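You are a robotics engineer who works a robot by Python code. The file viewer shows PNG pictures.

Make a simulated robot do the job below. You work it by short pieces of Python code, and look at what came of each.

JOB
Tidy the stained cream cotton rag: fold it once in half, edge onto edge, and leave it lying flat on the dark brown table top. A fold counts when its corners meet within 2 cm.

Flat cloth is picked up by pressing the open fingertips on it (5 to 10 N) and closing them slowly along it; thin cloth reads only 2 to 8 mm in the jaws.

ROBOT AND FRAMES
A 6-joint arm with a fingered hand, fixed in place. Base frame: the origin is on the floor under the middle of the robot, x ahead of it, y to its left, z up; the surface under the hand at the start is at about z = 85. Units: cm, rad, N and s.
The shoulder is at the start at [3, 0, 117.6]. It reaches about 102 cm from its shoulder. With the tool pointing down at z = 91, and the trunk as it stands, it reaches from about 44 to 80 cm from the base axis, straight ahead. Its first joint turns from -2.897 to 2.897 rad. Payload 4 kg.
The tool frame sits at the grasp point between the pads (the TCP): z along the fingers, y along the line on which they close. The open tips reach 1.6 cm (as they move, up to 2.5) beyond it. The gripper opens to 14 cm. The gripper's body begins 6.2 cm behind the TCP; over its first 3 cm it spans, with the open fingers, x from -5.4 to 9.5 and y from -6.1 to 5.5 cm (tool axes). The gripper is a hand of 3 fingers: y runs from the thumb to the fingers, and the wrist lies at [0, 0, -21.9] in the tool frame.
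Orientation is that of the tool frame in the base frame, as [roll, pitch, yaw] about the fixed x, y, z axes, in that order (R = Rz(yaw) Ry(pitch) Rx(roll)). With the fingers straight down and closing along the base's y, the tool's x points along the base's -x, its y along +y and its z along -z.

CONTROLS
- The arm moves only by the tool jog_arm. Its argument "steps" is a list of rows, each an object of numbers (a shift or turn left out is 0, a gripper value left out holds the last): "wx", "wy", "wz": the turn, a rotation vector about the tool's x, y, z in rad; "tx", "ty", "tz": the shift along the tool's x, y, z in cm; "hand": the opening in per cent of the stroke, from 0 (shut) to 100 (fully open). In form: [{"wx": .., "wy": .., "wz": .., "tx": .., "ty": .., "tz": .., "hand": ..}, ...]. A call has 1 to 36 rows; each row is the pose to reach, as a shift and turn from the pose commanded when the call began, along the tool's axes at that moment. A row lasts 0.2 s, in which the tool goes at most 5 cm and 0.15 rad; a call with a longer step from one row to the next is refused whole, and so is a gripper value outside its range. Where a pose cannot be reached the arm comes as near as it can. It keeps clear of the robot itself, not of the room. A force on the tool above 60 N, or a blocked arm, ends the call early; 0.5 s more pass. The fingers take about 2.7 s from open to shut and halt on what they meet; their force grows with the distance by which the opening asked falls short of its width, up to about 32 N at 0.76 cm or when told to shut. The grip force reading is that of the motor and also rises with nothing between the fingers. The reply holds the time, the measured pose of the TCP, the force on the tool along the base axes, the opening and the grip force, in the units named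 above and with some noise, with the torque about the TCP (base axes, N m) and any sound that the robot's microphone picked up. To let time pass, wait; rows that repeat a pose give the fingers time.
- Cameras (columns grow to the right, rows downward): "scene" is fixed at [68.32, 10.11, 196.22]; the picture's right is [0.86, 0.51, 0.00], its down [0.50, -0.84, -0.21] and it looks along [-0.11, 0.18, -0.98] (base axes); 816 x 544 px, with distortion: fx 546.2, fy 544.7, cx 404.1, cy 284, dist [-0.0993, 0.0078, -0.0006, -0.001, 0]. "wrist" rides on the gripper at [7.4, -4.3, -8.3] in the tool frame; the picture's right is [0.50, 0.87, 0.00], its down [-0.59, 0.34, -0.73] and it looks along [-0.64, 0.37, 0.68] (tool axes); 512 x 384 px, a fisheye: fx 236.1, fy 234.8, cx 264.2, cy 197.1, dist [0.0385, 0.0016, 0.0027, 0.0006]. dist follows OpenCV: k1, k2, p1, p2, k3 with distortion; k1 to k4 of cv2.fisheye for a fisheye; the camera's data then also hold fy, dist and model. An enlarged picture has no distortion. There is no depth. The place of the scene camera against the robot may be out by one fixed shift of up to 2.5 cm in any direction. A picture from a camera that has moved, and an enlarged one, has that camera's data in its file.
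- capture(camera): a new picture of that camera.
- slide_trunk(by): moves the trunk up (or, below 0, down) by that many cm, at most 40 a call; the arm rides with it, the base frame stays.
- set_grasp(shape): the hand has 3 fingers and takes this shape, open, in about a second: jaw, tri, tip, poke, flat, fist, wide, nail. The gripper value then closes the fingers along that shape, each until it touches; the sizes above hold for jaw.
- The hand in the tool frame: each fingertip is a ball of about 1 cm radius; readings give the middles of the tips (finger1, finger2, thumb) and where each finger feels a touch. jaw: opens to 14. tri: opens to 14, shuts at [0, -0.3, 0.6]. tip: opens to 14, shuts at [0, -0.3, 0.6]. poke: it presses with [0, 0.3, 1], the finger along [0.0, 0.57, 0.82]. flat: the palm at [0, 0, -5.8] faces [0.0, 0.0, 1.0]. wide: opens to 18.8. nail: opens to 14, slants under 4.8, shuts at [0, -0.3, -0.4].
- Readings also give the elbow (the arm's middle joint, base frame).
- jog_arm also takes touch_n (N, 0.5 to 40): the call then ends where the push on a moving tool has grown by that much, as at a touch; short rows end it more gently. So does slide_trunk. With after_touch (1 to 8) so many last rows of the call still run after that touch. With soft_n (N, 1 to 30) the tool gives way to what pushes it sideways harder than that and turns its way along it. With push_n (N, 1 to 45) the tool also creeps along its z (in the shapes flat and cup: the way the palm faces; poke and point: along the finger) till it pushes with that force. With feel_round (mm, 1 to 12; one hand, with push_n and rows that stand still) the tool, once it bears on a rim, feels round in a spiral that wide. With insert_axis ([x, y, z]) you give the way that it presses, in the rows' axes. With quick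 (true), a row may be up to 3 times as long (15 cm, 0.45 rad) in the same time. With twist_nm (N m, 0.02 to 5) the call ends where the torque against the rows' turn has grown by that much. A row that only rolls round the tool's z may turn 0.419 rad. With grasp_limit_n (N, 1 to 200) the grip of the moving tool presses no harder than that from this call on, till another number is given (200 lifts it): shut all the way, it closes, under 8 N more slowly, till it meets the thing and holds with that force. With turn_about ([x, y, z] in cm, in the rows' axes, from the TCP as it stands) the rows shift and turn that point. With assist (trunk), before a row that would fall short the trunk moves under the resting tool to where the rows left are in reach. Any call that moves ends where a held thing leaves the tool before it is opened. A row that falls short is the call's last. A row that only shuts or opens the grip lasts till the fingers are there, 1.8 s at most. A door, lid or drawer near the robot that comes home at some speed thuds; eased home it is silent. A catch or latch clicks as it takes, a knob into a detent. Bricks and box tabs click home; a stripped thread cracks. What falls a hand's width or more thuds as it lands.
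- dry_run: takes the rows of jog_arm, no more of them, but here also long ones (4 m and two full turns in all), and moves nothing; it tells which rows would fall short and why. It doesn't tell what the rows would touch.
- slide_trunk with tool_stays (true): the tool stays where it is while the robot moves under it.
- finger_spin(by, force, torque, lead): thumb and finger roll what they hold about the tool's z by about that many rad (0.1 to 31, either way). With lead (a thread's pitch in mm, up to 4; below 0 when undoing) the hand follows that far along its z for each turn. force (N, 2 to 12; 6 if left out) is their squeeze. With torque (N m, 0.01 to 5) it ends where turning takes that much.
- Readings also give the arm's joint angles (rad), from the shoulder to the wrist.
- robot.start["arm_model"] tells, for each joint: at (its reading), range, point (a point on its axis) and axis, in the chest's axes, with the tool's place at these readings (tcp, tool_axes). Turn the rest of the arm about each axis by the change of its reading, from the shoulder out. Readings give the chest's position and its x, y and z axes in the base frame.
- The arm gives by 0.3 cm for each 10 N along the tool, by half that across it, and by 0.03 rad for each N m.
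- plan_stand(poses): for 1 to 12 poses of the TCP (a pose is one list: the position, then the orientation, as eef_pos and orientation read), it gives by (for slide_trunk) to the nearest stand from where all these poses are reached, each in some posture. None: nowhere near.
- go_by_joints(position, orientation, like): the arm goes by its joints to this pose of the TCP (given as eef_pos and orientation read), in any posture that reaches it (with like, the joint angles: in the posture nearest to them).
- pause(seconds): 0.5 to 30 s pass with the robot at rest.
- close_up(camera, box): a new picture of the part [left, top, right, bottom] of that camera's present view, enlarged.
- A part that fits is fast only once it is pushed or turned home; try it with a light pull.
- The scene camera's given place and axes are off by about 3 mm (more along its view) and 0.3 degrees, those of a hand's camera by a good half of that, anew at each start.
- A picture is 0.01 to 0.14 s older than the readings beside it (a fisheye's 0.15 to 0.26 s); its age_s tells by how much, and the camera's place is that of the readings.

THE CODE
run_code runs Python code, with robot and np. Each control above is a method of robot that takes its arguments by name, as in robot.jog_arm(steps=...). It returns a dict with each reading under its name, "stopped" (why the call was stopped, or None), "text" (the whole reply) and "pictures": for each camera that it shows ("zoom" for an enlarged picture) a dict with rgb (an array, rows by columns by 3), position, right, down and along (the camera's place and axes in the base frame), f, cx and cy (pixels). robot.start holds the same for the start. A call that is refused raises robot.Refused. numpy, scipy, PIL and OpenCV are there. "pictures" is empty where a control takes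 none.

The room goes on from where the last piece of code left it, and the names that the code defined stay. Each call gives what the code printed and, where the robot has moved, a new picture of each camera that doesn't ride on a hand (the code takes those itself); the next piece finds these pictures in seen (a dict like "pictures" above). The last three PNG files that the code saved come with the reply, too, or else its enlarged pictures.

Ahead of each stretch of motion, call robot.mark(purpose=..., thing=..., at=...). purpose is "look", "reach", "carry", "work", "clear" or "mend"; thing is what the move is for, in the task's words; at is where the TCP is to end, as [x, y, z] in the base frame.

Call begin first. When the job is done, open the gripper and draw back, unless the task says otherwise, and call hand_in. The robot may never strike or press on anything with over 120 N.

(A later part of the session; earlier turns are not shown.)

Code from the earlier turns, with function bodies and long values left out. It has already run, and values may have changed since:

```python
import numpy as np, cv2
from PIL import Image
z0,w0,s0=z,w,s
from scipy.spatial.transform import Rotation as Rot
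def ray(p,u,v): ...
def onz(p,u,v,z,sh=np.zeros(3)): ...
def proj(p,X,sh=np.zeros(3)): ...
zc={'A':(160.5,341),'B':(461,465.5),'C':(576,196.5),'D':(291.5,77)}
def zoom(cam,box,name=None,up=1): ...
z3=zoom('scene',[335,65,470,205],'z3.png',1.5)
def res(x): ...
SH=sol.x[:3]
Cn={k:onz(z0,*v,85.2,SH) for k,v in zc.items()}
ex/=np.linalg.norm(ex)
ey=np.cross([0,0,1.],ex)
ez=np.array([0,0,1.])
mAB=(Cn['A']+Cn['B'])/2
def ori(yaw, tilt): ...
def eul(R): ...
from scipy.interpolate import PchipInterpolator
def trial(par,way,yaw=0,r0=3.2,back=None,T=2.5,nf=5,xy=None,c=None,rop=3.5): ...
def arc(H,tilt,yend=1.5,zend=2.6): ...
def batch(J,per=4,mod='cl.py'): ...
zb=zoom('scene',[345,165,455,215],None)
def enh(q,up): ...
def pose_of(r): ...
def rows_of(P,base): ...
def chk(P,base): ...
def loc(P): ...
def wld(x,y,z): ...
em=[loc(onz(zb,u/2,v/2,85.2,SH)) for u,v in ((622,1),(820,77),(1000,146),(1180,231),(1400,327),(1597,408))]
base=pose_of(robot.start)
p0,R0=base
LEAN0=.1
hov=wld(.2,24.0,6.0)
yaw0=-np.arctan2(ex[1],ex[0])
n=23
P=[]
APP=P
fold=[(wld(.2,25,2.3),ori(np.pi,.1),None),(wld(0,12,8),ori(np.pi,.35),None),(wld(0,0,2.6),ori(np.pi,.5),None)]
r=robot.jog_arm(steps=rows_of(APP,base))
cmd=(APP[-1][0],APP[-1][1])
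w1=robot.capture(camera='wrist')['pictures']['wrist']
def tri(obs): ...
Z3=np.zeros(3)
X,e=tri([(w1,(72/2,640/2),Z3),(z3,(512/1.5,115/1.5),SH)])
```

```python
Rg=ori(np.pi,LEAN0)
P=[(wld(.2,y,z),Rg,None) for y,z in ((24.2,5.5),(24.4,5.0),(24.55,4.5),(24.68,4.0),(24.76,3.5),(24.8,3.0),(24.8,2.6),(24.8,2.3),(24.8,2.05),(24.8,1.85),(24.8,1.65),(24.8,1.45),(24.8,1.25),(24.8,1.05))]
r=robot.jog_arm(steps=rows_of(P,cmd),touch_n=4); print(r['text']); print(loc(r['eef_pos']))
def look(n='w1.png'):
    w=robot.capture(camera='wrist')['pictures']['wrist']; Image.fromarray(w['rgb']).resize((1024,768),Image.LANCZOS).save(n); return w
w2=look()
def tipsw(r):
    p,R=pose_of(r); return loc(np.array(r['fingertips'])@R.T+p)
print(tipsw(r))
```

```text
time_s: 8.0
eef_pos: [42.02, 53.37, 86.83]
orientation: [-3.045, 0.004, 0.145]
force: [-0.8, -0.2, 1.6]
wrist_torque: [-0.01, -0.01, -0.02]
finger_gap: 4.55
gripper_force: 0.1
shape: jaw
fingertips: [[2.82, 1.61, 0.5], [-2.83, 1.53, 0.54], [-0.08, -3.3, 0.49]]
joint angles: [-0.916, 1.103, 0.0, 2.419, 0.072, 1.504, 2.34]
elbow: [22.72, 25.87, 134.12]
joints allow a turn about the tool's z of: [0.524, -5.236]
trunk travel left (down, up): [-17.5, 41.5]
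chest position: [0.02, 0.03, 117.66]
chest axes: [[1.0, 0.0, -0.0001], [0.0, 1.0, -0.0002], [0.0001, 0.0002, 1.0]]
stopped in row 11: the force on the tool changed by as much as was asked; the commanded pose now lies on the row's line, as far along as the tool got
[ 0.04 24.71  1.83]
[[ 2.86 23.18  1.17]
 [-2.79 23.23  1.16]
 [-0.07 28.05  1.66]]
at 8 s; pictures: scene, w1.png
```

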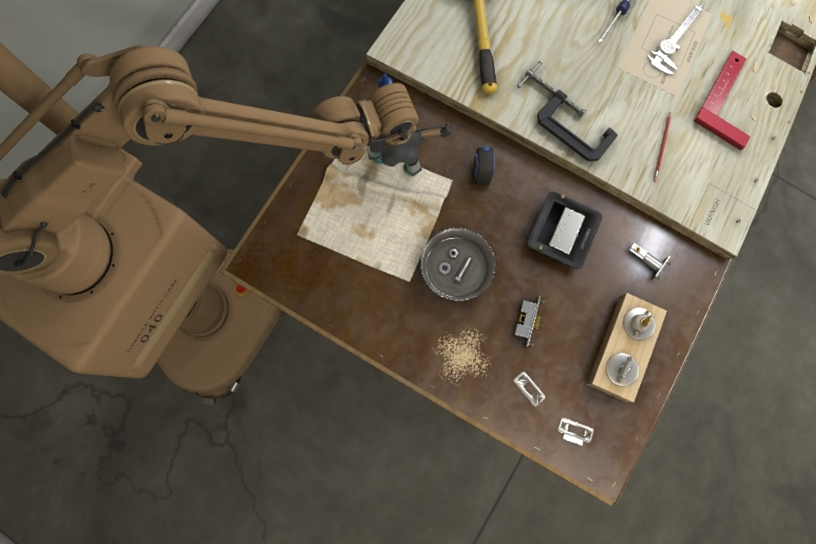

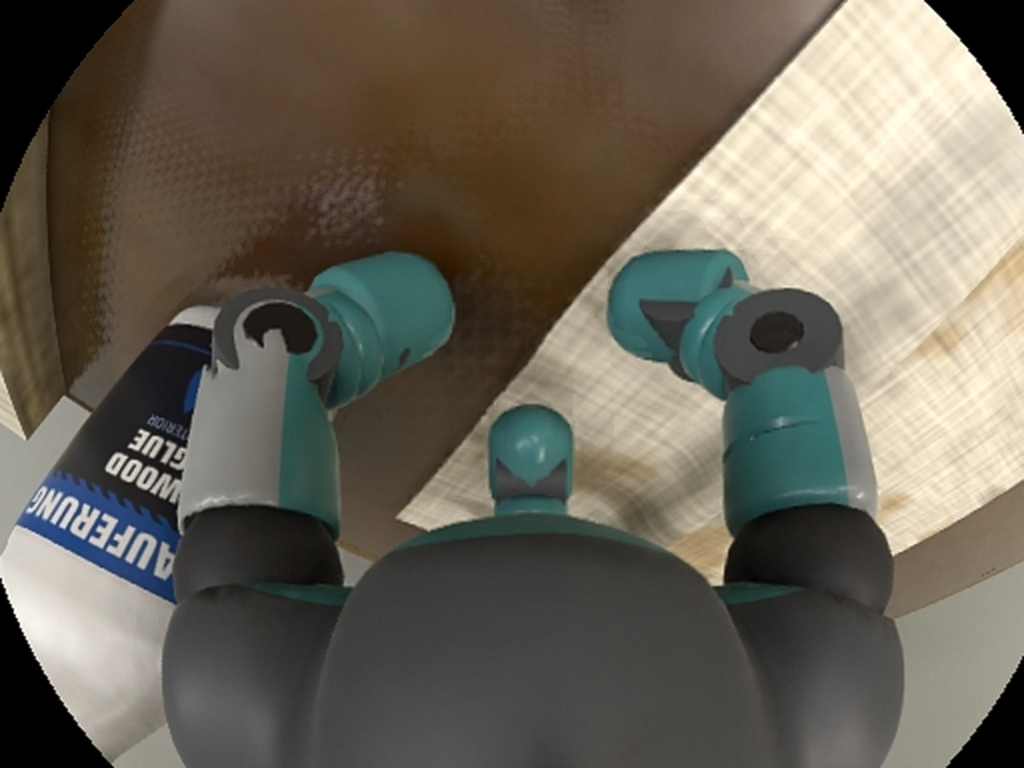

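```python
robot.mark(purpose='reach',thing='stained cream cotton rag',at=[float(v) for v in r['eef_pos']])
steps=[dict(hand=31.5)]*3+[dict(hand=float(h),tz=0.0) for h in (28.5,25.5,22.5,19.5,16.5,13.5,10.5,7.5,4,0)]+[dict(hand=0.)]
r=robot.jog_arm(steps=steps,push_n=7); print(r['text']); print(loc(r['eef_pos'])); print(tipsw(r))
w3=look(); zw=zoom('wrist',[190,90,350,250],'z2.png',2); zs=zoom('scene',[290,110,470,290],'z1.png',1.3)
```

```text
time_s: 13.6
eef_pos: [42.08, 53.38, 86.42]
orientation: [-3.045, 0.004, 0.145]
force: [1.0, -0.8, 10.8]
mean force: [-0.11, -0.04, 4.98]
wrist_torque: [-0.04, 0.02, 0.01]
finger_gap: 2.06
gripper_force: 32.1
shape: jaw
fingertips: [[0.88, 0.5, 0.11], [-0.69, 0.36, 0.13], [-0.03, -1.13, -0.09]]
joint angles: [-0.916, 1.117, 0.0, 2.426, 0.072, 1.504, 2.34]
elbow: [23.07, 26.01, 133.51]
joints allow a turn about the tool's z of: [0.524, -5.236]
trunk travel left (down, up): [-17.5, 41.5]
chest position: [-0.01, -0.13, 117.53]
chest axes: [[1.0, 0.0, 0.0003], [0.0, 1.0, 0.0004], [-0.0003, -0.0004, 1.0]]
[ 0.1  24.72  1.42]
[[ 0.98 24.23  1.26]
 [-0.59 24.37  1.26]
 [ 0.06 25.83  1.62]]
at 14 s; pictures: scene, w1.png, z2.png, z1.png
```

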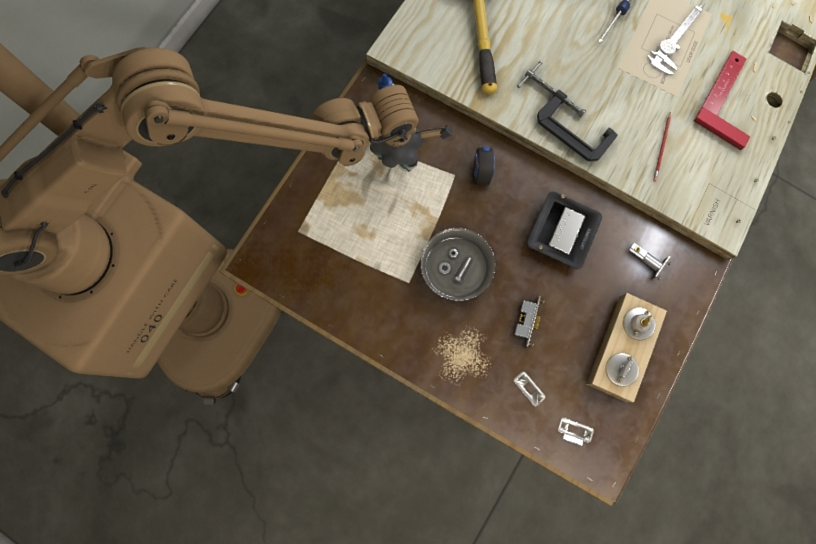

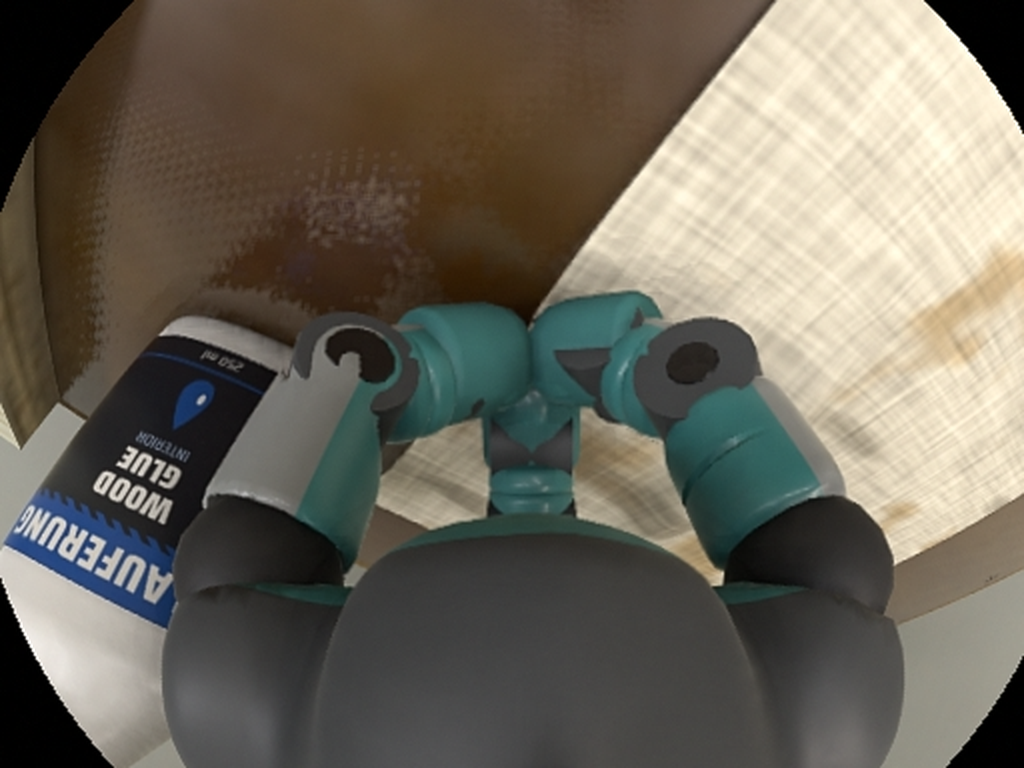

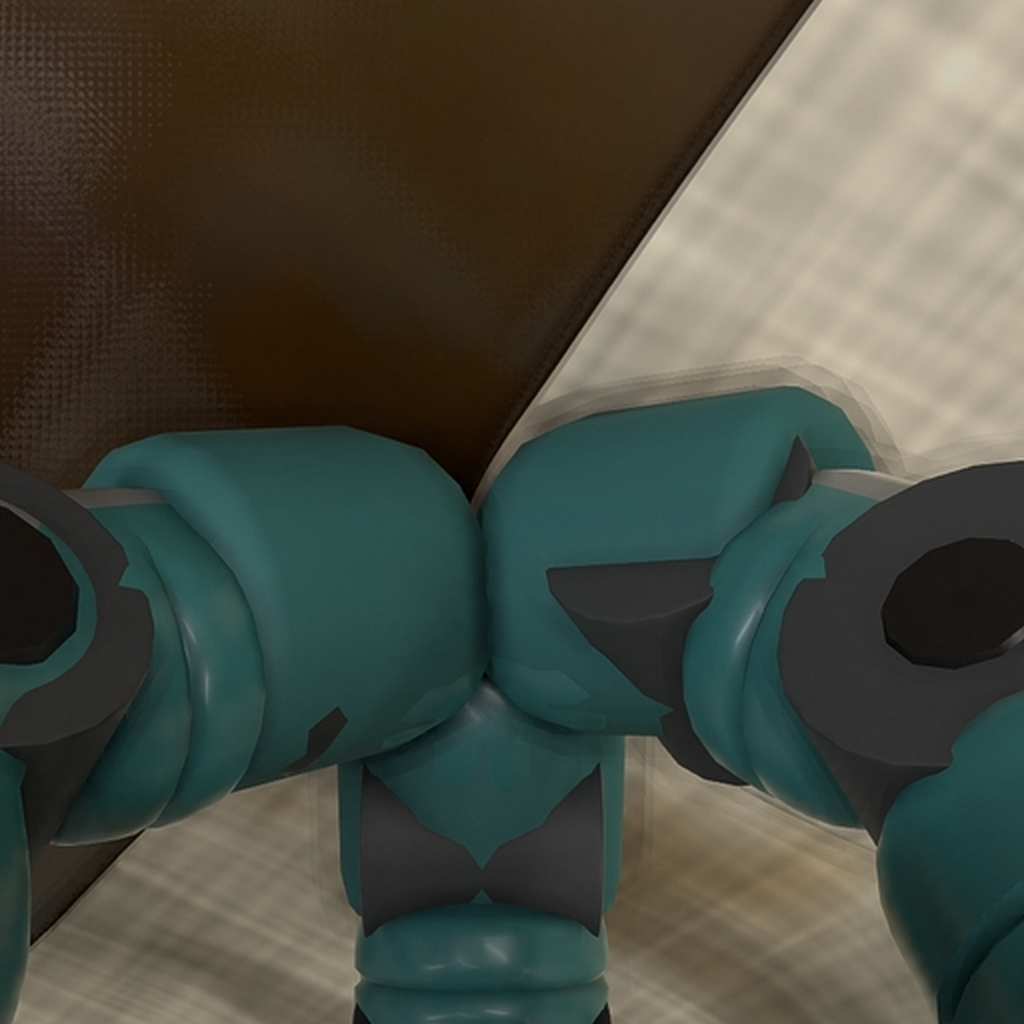

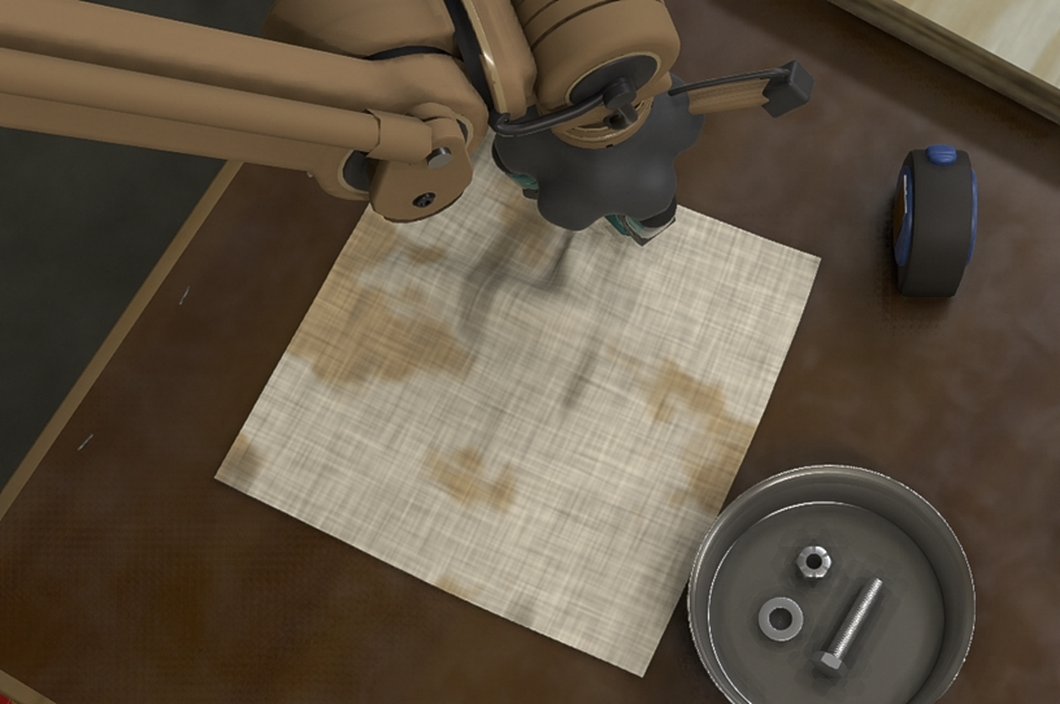

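```python
zw=zoom('wrist',[225,170,345,290],'z2.png',2); zs2=zoom('scene',[345,135,435,205],'z1.png',1.5)
def pl(p,u,v,sc=1,z=85.1): return loc(onz(p,u/sc,v/sc,z,SH if p['position'][2]>150 else Z3))
print([pl(zs,u,v,1.3) for u,v in ((215,478),(643,677),(821,258))])
print([pl(w3,u,v,2) for u,v in ((775,1),(660,150),(545,295),(415,443),(380,480))])
print([pl(zs,u,v,1.3) for u,v in ((570,235),(555,288),(500,285))])
```

```text
[array([-13.22,   0.82,   0.1 ]), array([12.98, -0.31,  0.1 ]), array([12.82, 25.99,  0.1 ])]
[array([10.17, 25.42,  0.1 ]), array([ 6.29, 25.32,  0.1 ]), array([ 1.84, 25.37,  0.1 ]), array([-5.74, 25.98,  0.1 ]), array([-8.96, 26.36,  0.1 ])]
[array([-0.82, 21.72,  0.1 ]), array([-0.33, 18.45,  0.1 ]), array([-3.26, 17.4 ,  0.1 ])]
at 14 s; pictures: z2.png, z1.png
```

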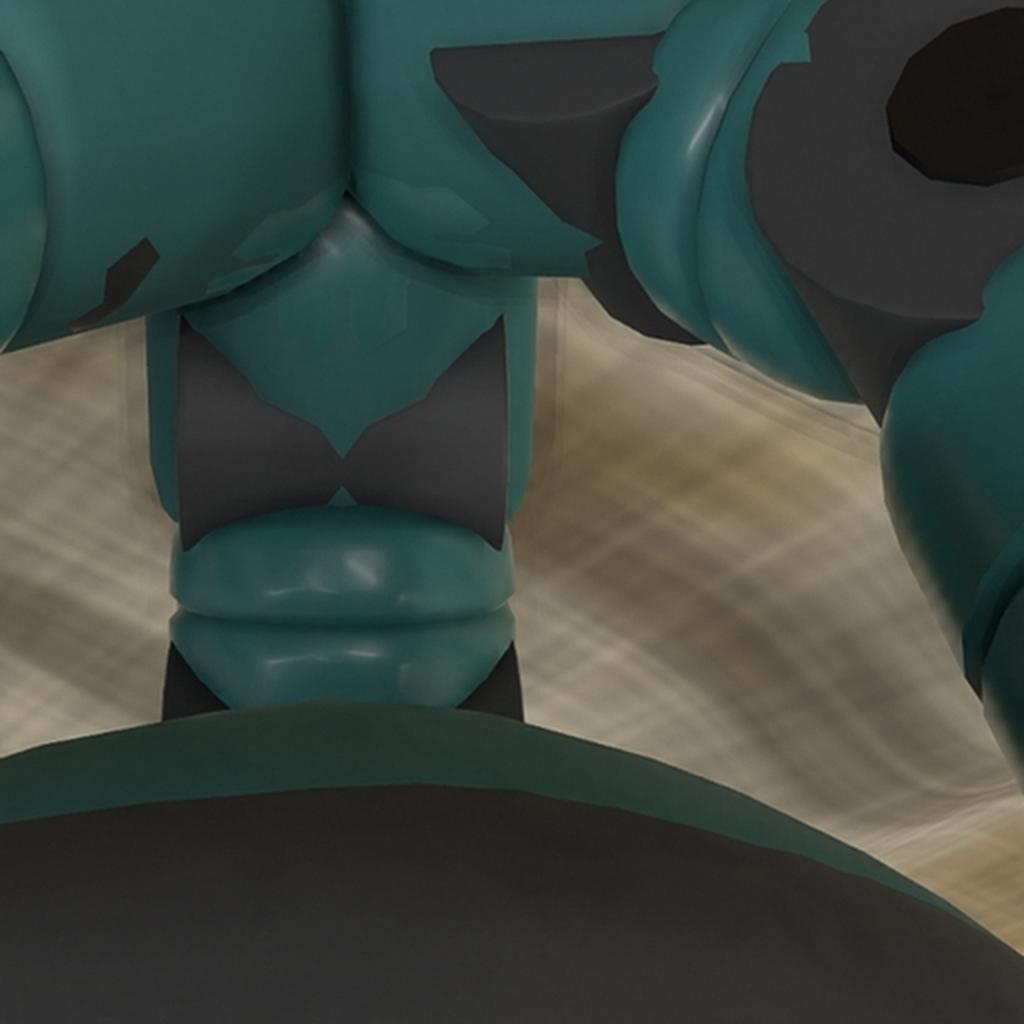

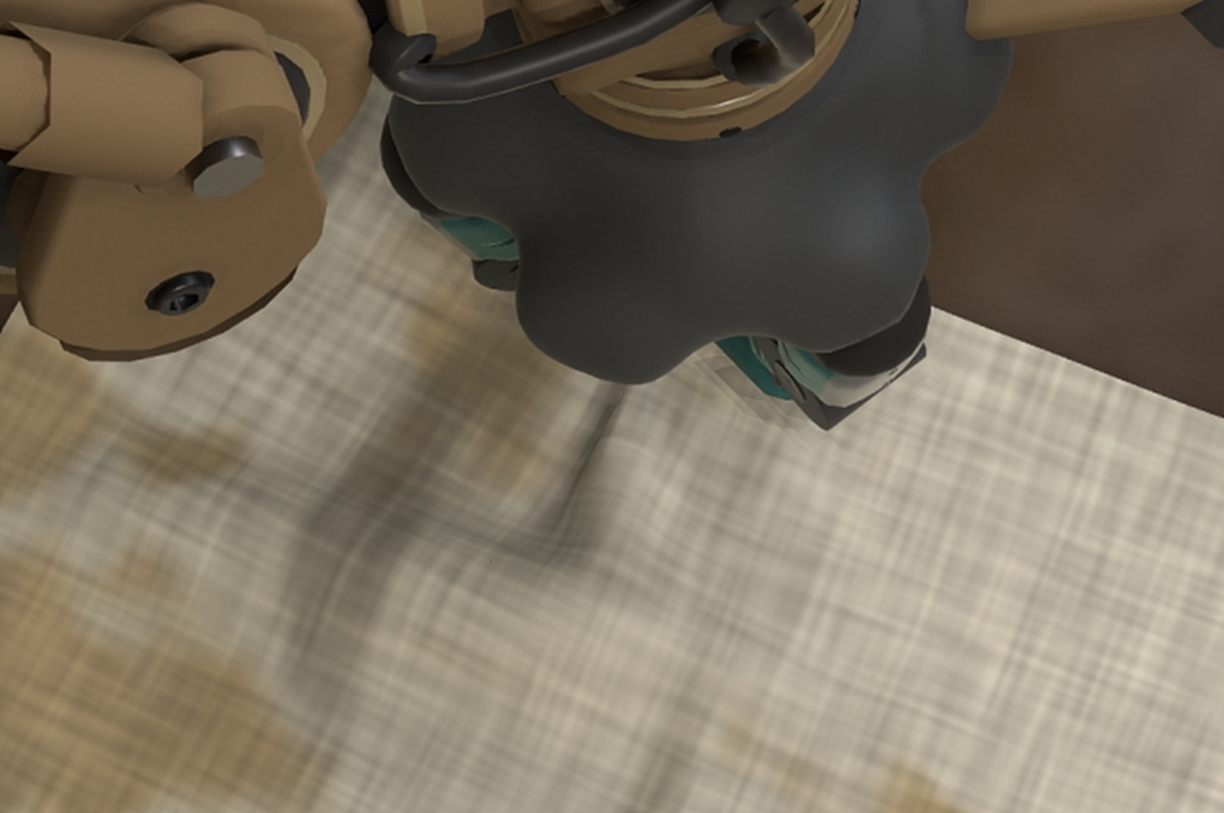

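```python
p,R=pose_of(r); cmd=(p+R[:,2]*.25,R)
robot.mark(purpose='work',thing='stained cream cotton rag',at=[float(v) for v in wld(0,.8,2.6)])
P=[(wld(.1,y,z),ori(np.pi,t),None) for y,z,t in ((24.7,1.7,.1),(24.6,2.3,.1),(24.35,3.0,.11),(24.0,3.7,.12),(23.5,4.4,.13))]
r=robot.jog_arm(steps=rows_of(P,cmd)); cmd=P[-1][:2]; print(r['text']); print(loc(r['eef_pos'])); print(tipsw(r))
w4=look(); zs=zoom('scene',[290,110,470,290],'z1.png',1.3)
```

```text
time_s: 15.1
eef_pos: [42.15, 52.28, 89.25]
orientation: [-3.01, -0.007, 0.138]
force: [-0.7, -0.2, 0.2]
wrist_torque: [0.01, -0.03, 0.02]
finger_gap: 2.0
gripper_force: 32.4
shape: jaw
fingertips: [[0.8, 0.51, 0.09], [-0.69, 0.33, 0.24], [0.02, -1.13, -0.09]]
joint angles: [-0.897, 1.026, 0.0, 2.426, 0.093, 1.475, 2.327]
elbow: [22.5, 24.1, 136.26]
joints allow a turn about the tool's z of: [0.524, -5.236]
trunk travel left (down, up): [-17.5, 41.5]
chest position: [0.03, -0.04, 117.56]
chest axes: [[1.0, 0.0, -0.0003], [0.0, 1.0, -0.0004], [0.0003, 0.0004, 1.0]]
[ 0.01 23.62  4.25]
[[ 0.81 23.12  4.1 ]
 [-0.68 23.32  3.96]
 [ 0.03 24.73  4.49]]
at 16 s; pictures: scene, w1.png, z1.png
```

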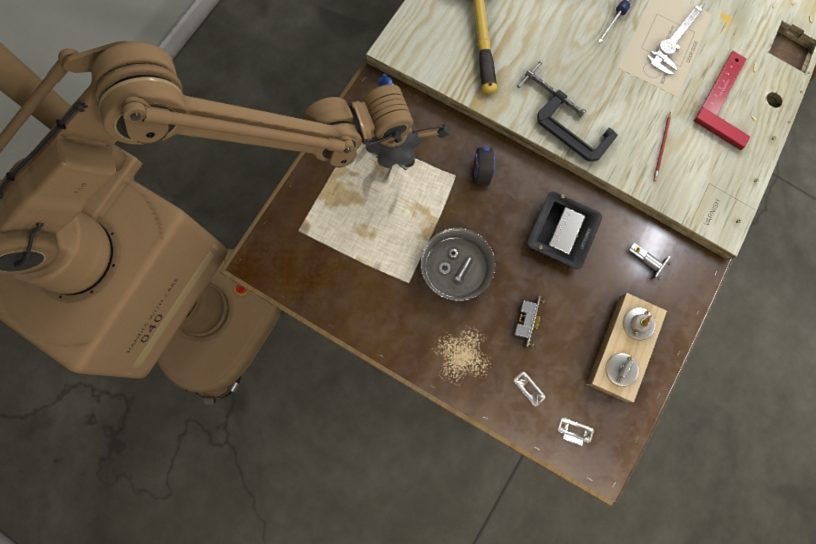

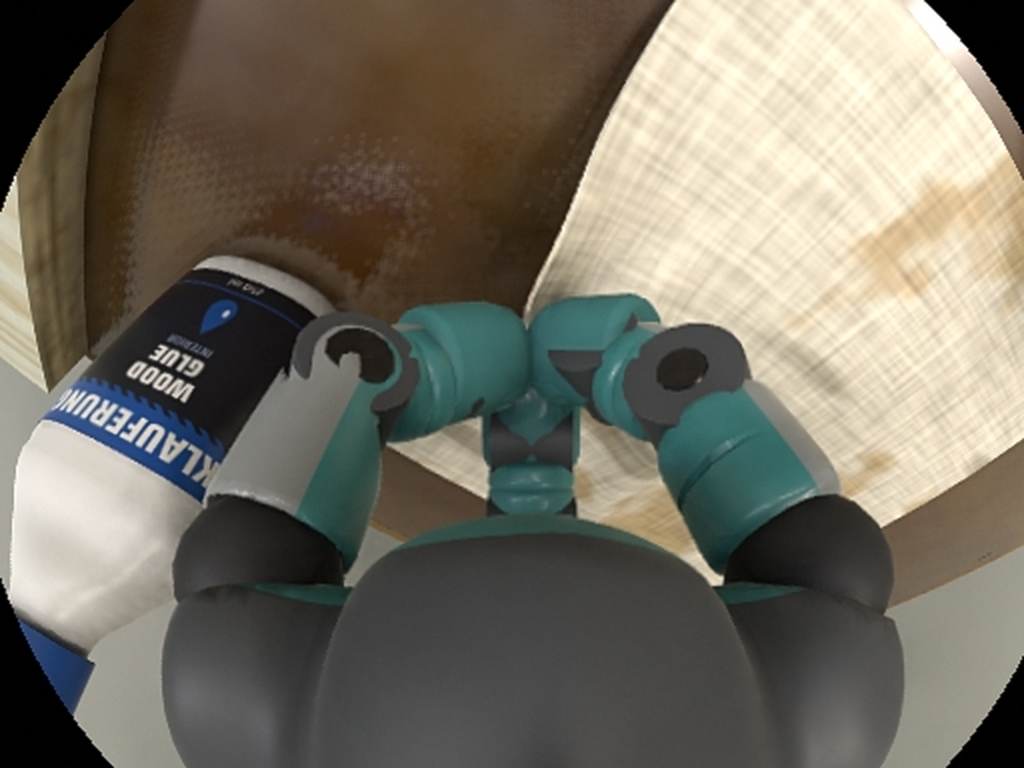

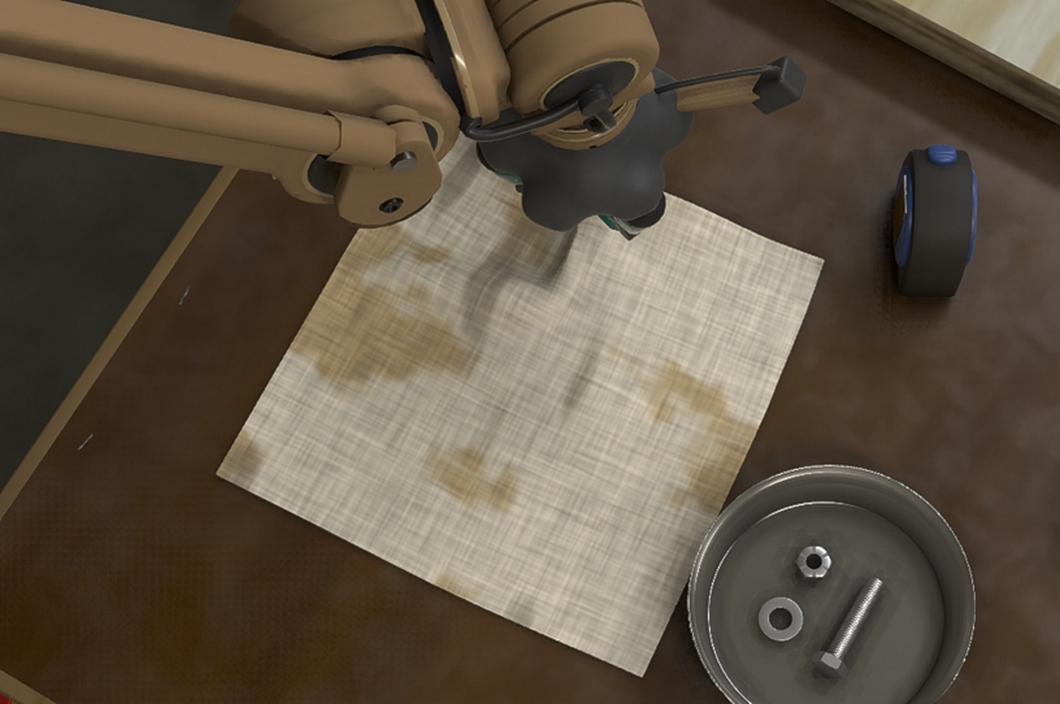

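```python
def spl(W,n,ease=True):
    W=np.array(W,float); s=np.r_[0,np.cumsum(np.linalg.norm(np.diff(W[:,:3],axis=0),axis=1)+1e-6)]; I=PchipInterpolator(s/s[-1],W)
    f=np.arange(1,n+1)/n
    if ease: f=.5*f+.5*f*f*(3-2*f)
    return I(f)
W=[(.1,23.5,4.4,.13,0),(.3,21.5,6.3,.18,-.015),(.55,18,8.0,.24,-.035),(.55,14,8.7,.3,-.05),(.4,10.5,8.4,.35,-.052)]
P=[(wld(x,y,z),ori(np.pi+a,t),None) for x,y,z,t,a in spl(W,10)]; print(chk(P,cmd))
r=robot.jog_arm(steps=rows_of(P,cmd)); cmd=P[-1][:2]; print(r['text']); print(loc(r['eef_pos'])); print(tipsw(r))
w5=look(); zs=zoom('scene',[290,110,470,290],'z1.png',1.5)
```

```text
(np.float64(1.7777268853498414), 0.027702927913452805)
time_s: 19.6
eef_pos: [42.14, 52.28, 89.23]
orientation: [-3.01, -0.007, 0.138]
force: [0.8, -0.3, 0.0]
wrist_torque: [-0.01, 0.04, 0.01]
finger_gap: 0.97
gripper_force: 0.1
shape: jaw
fingertips: [[1.34, 0.7, 0.82], [-1.04, 0.64, 0.69], [-0.02, -1.46, 0.71]]
joint angles: [-0.897, 1.028, 0.0, 2.426, 0.093, 1.477, 2.327]
elbow: [22.31, 24.17, 136.52]
joints allow a turn about the tool's z of: [0.524, -5.236]
trunk travel left (down, up): [-17.5, 41.5]
chest position: [0.02, -0.04, 117.56]
chest axes: [[1.0, 0.0, -0.0002], [0.0, 1.0, -0.0004], [0.0002, 0.0004, 1.0]]
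stopped in row 1: the held thing left the tool; the commanded pose is now the measured one
[ 0.   23.62  4.23]
[[ 1.35 23.03  3.33]
 [-1.03 23.08  3.45]
 [-0.01 25.16  3.72]]
at 20 s; pictures: scene, w1.png, z1.png
```

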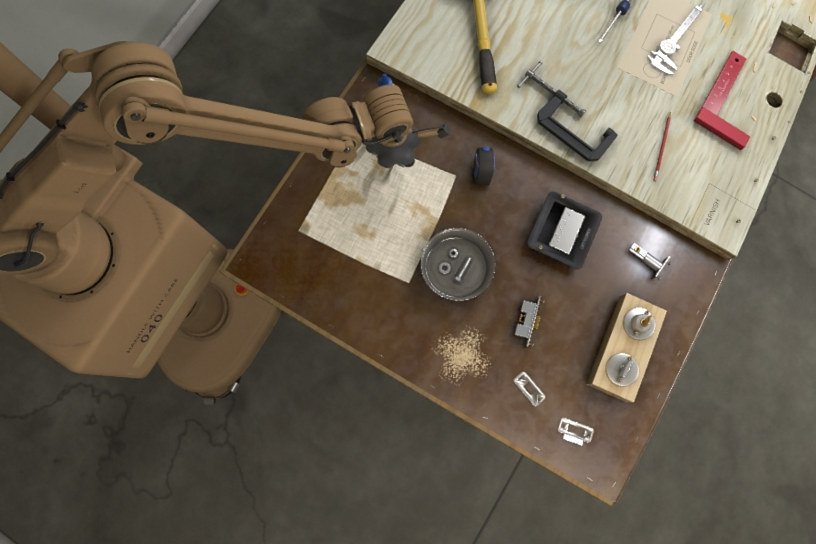

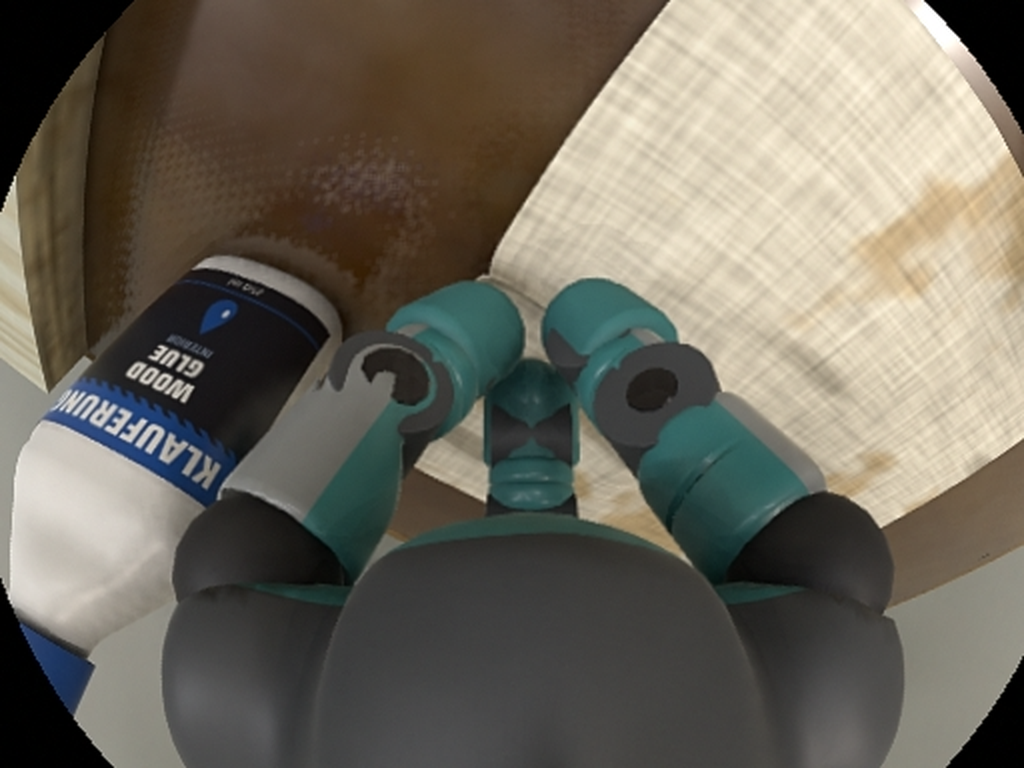

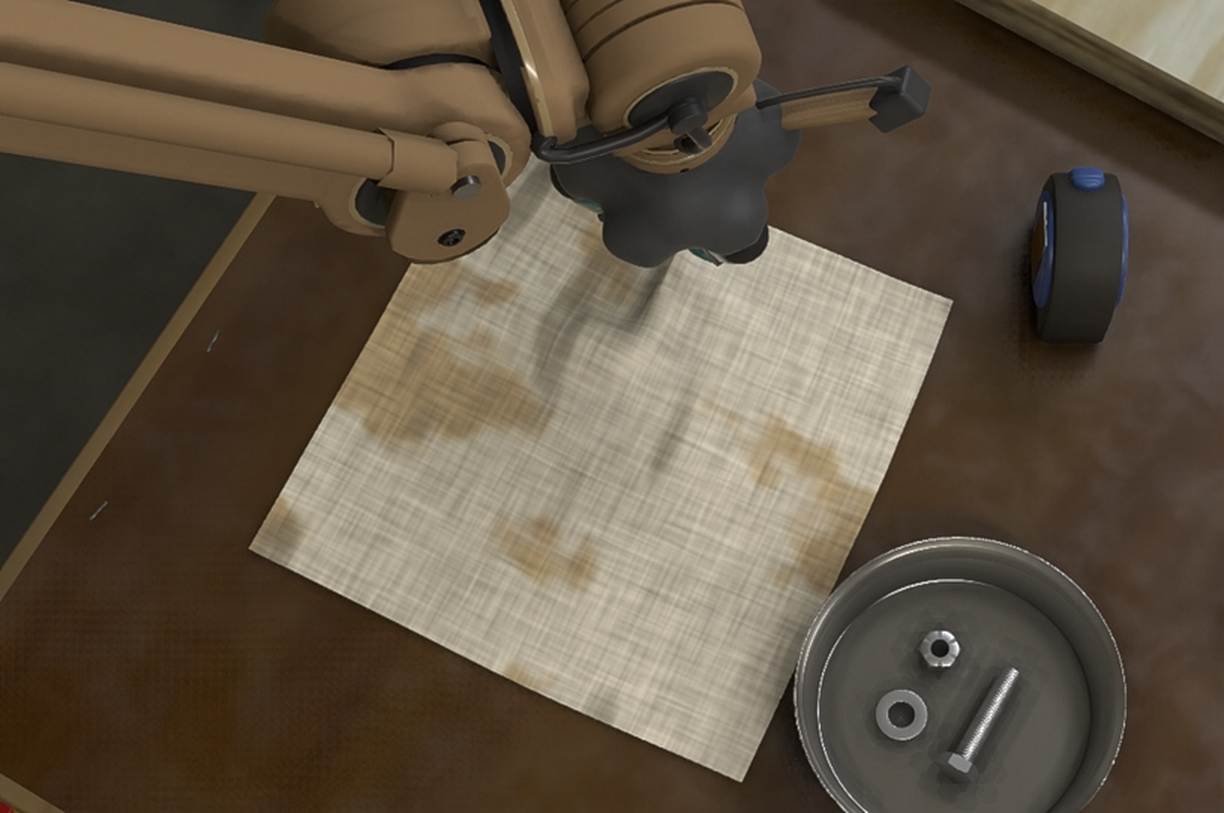

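```python
zw=zoom('wrist',[190,90,330,230],'z2.png',2); zw3=zoom('wrist',[170,170,380,300],'z3.png',2); zs2=zoom('scene',[345,135,435,205],'z1.png',1.5)
print([pl(zs,u,v,1.5) for u,v in ((249,548),(742,781),(953,301))])
print([pl(w5,u,v,2) for u,v in ((668,1),(580,120),(520,205),(497,245),(492,272),(415,468))])
```

```text
[array([-13.25,   1.  ,   0.1 ]), array([12.98, -0.3 ,  0.1 ]), array([13.15, 25.94,  0.1 ])]
[array([ 9.31, 25.54,  0.1 ]), array([ 5.45, 25.62,  0.1 ]), array([ 2.44, 25.73,  0.1 ]), array([ 0.94, 25.68,  0.1 ]), array([ 0.01, 25.37,  0.1 ]), array([-11.39,  23.79,   0.1 ])]
at 20 s; pictures: z2.png, z3.png, z1.png
```

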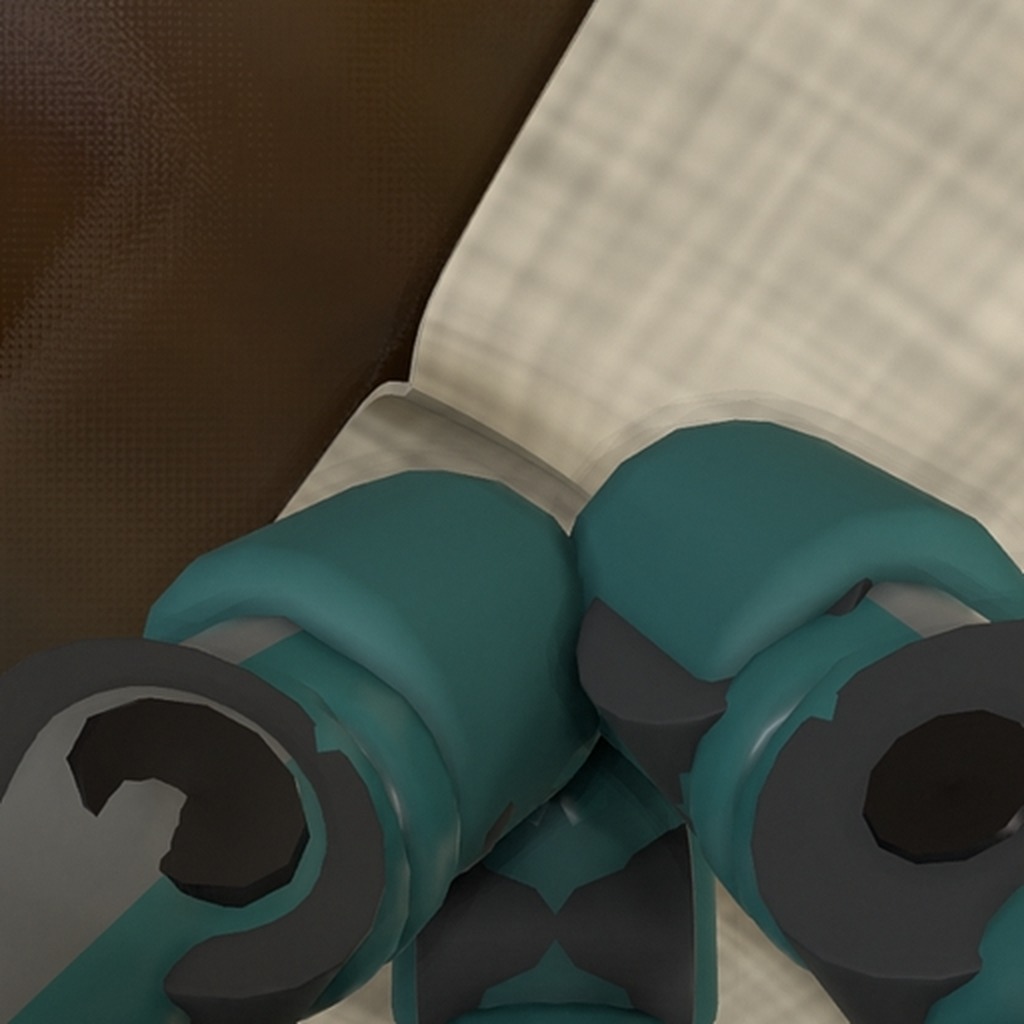

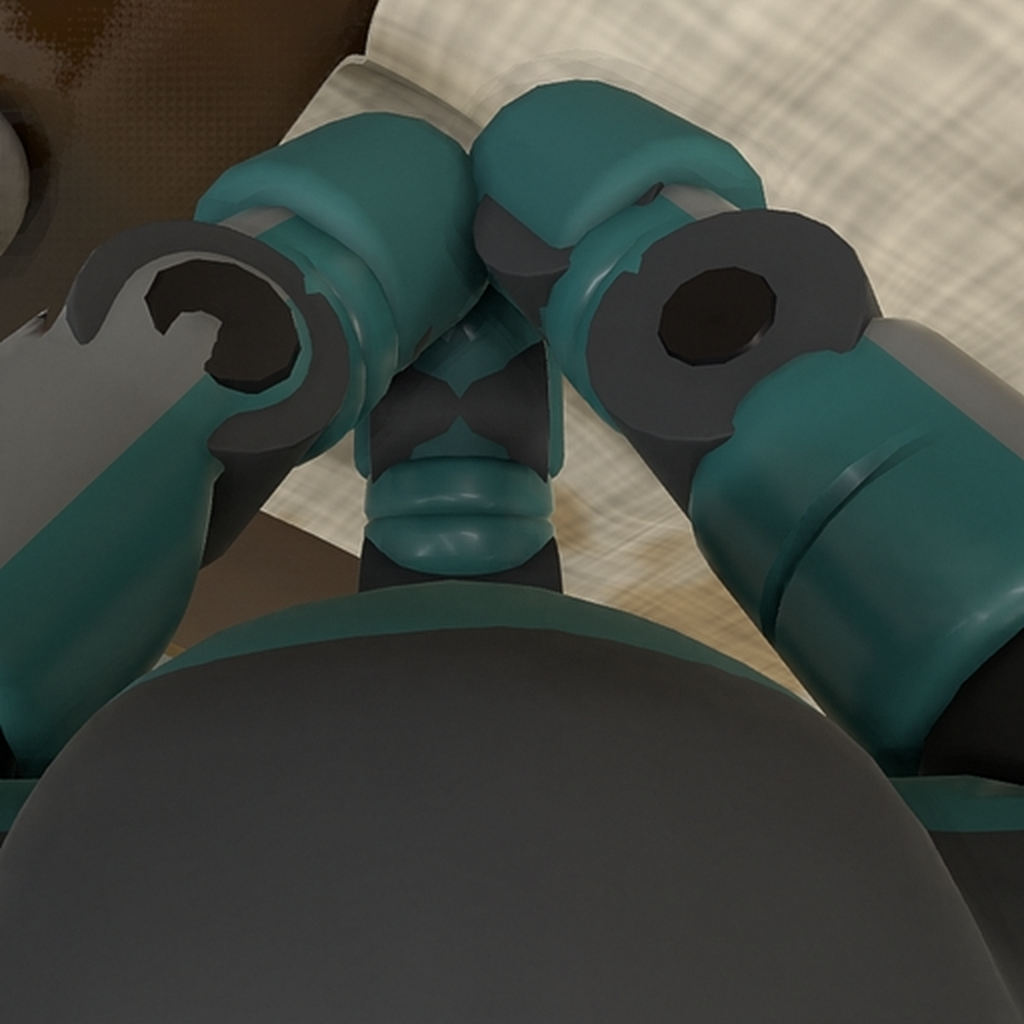

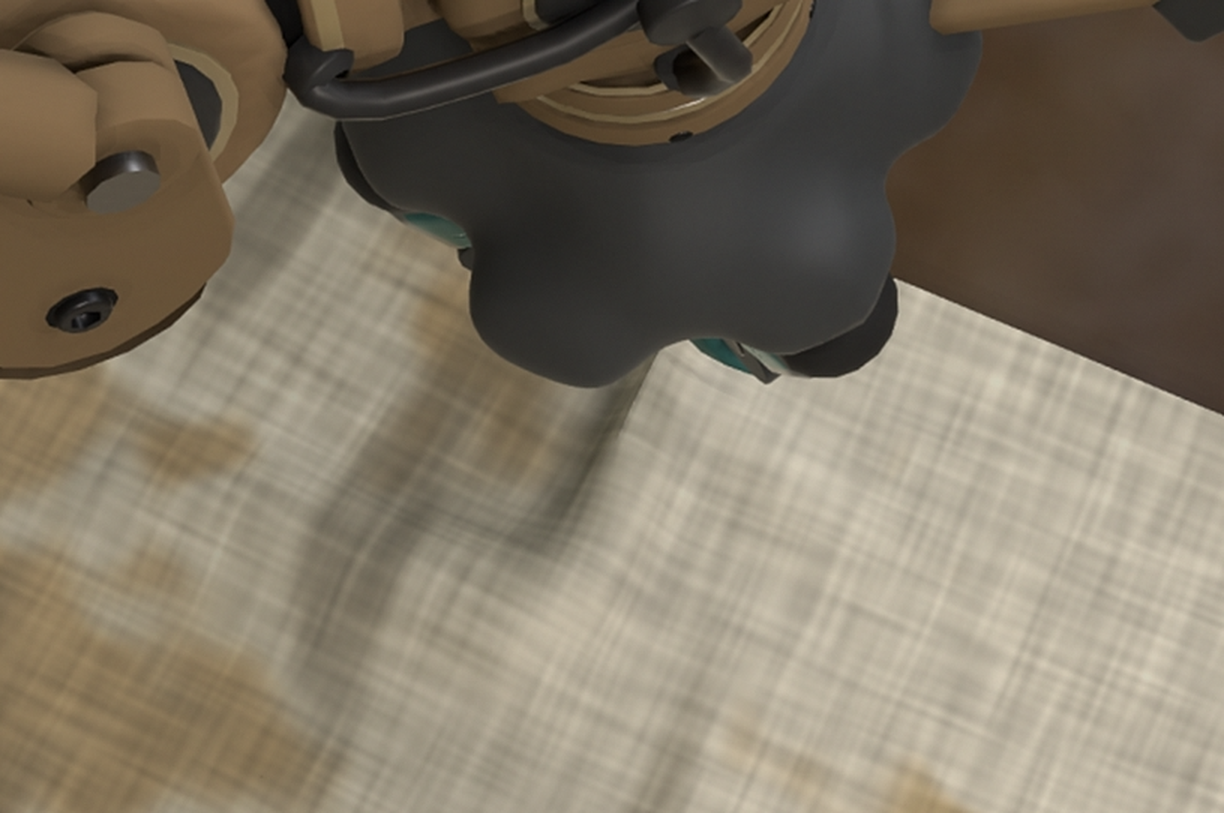

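```python
for u,v in ((590,1),(520,125),(460,235),(435,285),(420,325),(412,365),(410,385),(390,385),(365,405),(330,450),(275,520)):
    print((u,v),[pl(zw,u,v,2,z)[:2] for z in (85.1,85.7,86.3)])
for u,v in ((660,352),(635,400),(615,445),(570,520)): print([pl(zs2,u,v,1.5,z)[:2] for z in (85.1,86.3)])
print([pl(zw,u,v,2,z)[:2] for z in (85.1,86.3) for u,v in ((480,420),(580,482))])
print(loc(w5['position']))
```

```text
(590, 1) [array([ 3.6 , 25.71]), array([ 3.78, 25.76]), array([ 3.96, 25.81])]
(520, 125) [array([ 2.48, 25.71]), array([ 2.71, 25.76]), array([ 2.94, 25.8 ])]
(460, 235) [array([ 1.39, 25.69]), array([ 1.67, 25.74]), array([ 1.95, 25.79])]
(435, 285) [array([ 0.87, 25.67]), array([ 1.17, 25.72]), array([ 1.48, 25.77])]
(420, 325) [array([ 0.45, 25.61]), array([ 0.78, 25.66]), array([ 1.1 , 25.71])]
(412, 365) [array([ 0.06, 25.49]), array([ 0.4 , 25.55]), array([ 0.74, 25.61])]
(410, 385) [array([-0.13, 25.42]), array([ 0.22, 25.48]), array([ 0.57, 25.54])]
(390, 385) [array([-0.24, 25.57]), array([ 0.12, 25.63]), array([ 0.47, 25.68])]
(365, 405) [array([-0.56, 25.68]), array([-0.19, 25.73]), array([ 0.18, 25.78])]
(330, 450) [array([-1.19, 25.76]), array([-0.79, 25.8 ]), array([-0.39, 25.85])]
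(275, 520) [array([-2.24, 25.89]), array([-1.79, 25.93]), array([-1.35, 25.97])]
[array([-0.34, 22.91]), array([-0.11, 22.42])]
[array([-0.39, 21.82]), array([-0.16, 21.34])]
[array([-0.38, 20.83]), array([-0.15, 20.36])]
[array([-0.57, 19.09]), array([-0.33, 18.64])]
[array([-0.09, 24.69]), array([-0.14, 23.56]), array([ 0.61, 24.88]), array([ 0.56, 23.85])]
[ 7.49 26.7  13.14]
at 20 s; pictures: none, as the robot has not moved
```

```python
cmd=pose_of(r)
robot.mark(purpose='mend',thing='stained cream cotton rag',at=[float(v) for v in wld(.45,25.7,1.8)])
P=[(wld(x,y,z),ori(np.pi,t),h) for x,y,z,t,h in ((.1,24.0,4.2,.125,16),(.2,24.45,4.1,.12,25),(.3,24.9,3.9,.11,34),(.4,25.3,3.6,.1,34),(.45,25.55,3.2,.1,34),(.5,25.7,2.8,.1,34),(.5,25.75,2.45,.1,34),(.5,25.75,2.15,.1,34),(.5,25.75,1.9,.1,34),(.5,25.75,1.7,.1,34),(.5,25.75,1.5,.1,34),(.5,25.75,1.3,.1,34))]
r=robot.jog_arm(steps=rows_of(P,cmd),touch_n=4,grasp_limit_n=10); print(r['text']); print(loc(r['eef_pos'])); print(tipsw(r))
w6=look(); zw=zoom('wrist',[190,90,350,250],'z2.png',2)
```

```text
time_s: 23.1
eef_pos: [42.36, 54.47, 86.88]
orientation: [-3.041, 0.005, 0.136]
force: [-0.4, -0.5, 0.5]
wrist_torque: [-0.05, 0.01, -0.01]
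finger_gap: 4.8
gripper_force: 0.1
shape: jaw
fingertips: [[2.9, 1.71, 0.54], [-2.92, 1.71, 0.6], [0.0, -3.46, 0.55]]
joint angles: [-0.922, 1.121, 0.0, 2.391, 0.072, 1.503, 2.354]
elbow: [22.91, 26.25, 133.38]
joints allow a turn about the tool's z of: [0.524, -5.236]
trunk travel left (down, up): [-17.5, 41.5]
chest position: [0.02, -0.06, 117.56]
chest axes: [[1.0, 0.0, -0.0002], [0.0, 1.0, -0.0003], [0.0002, 0.0003, 1.0]]
stopped in row 11: the force on the tool changed by as much as was asked; the commanded pose now lies on the row's line, as far along as the tool got
[ 0.52 25.76  1.88]
[[ 3.42 24.1   1.16]
 [-2.4  24.12  1.13]
 [ 0.53 29.25  1.68]]
at 23 s; pictures: scene, w1.png, z2.png
```

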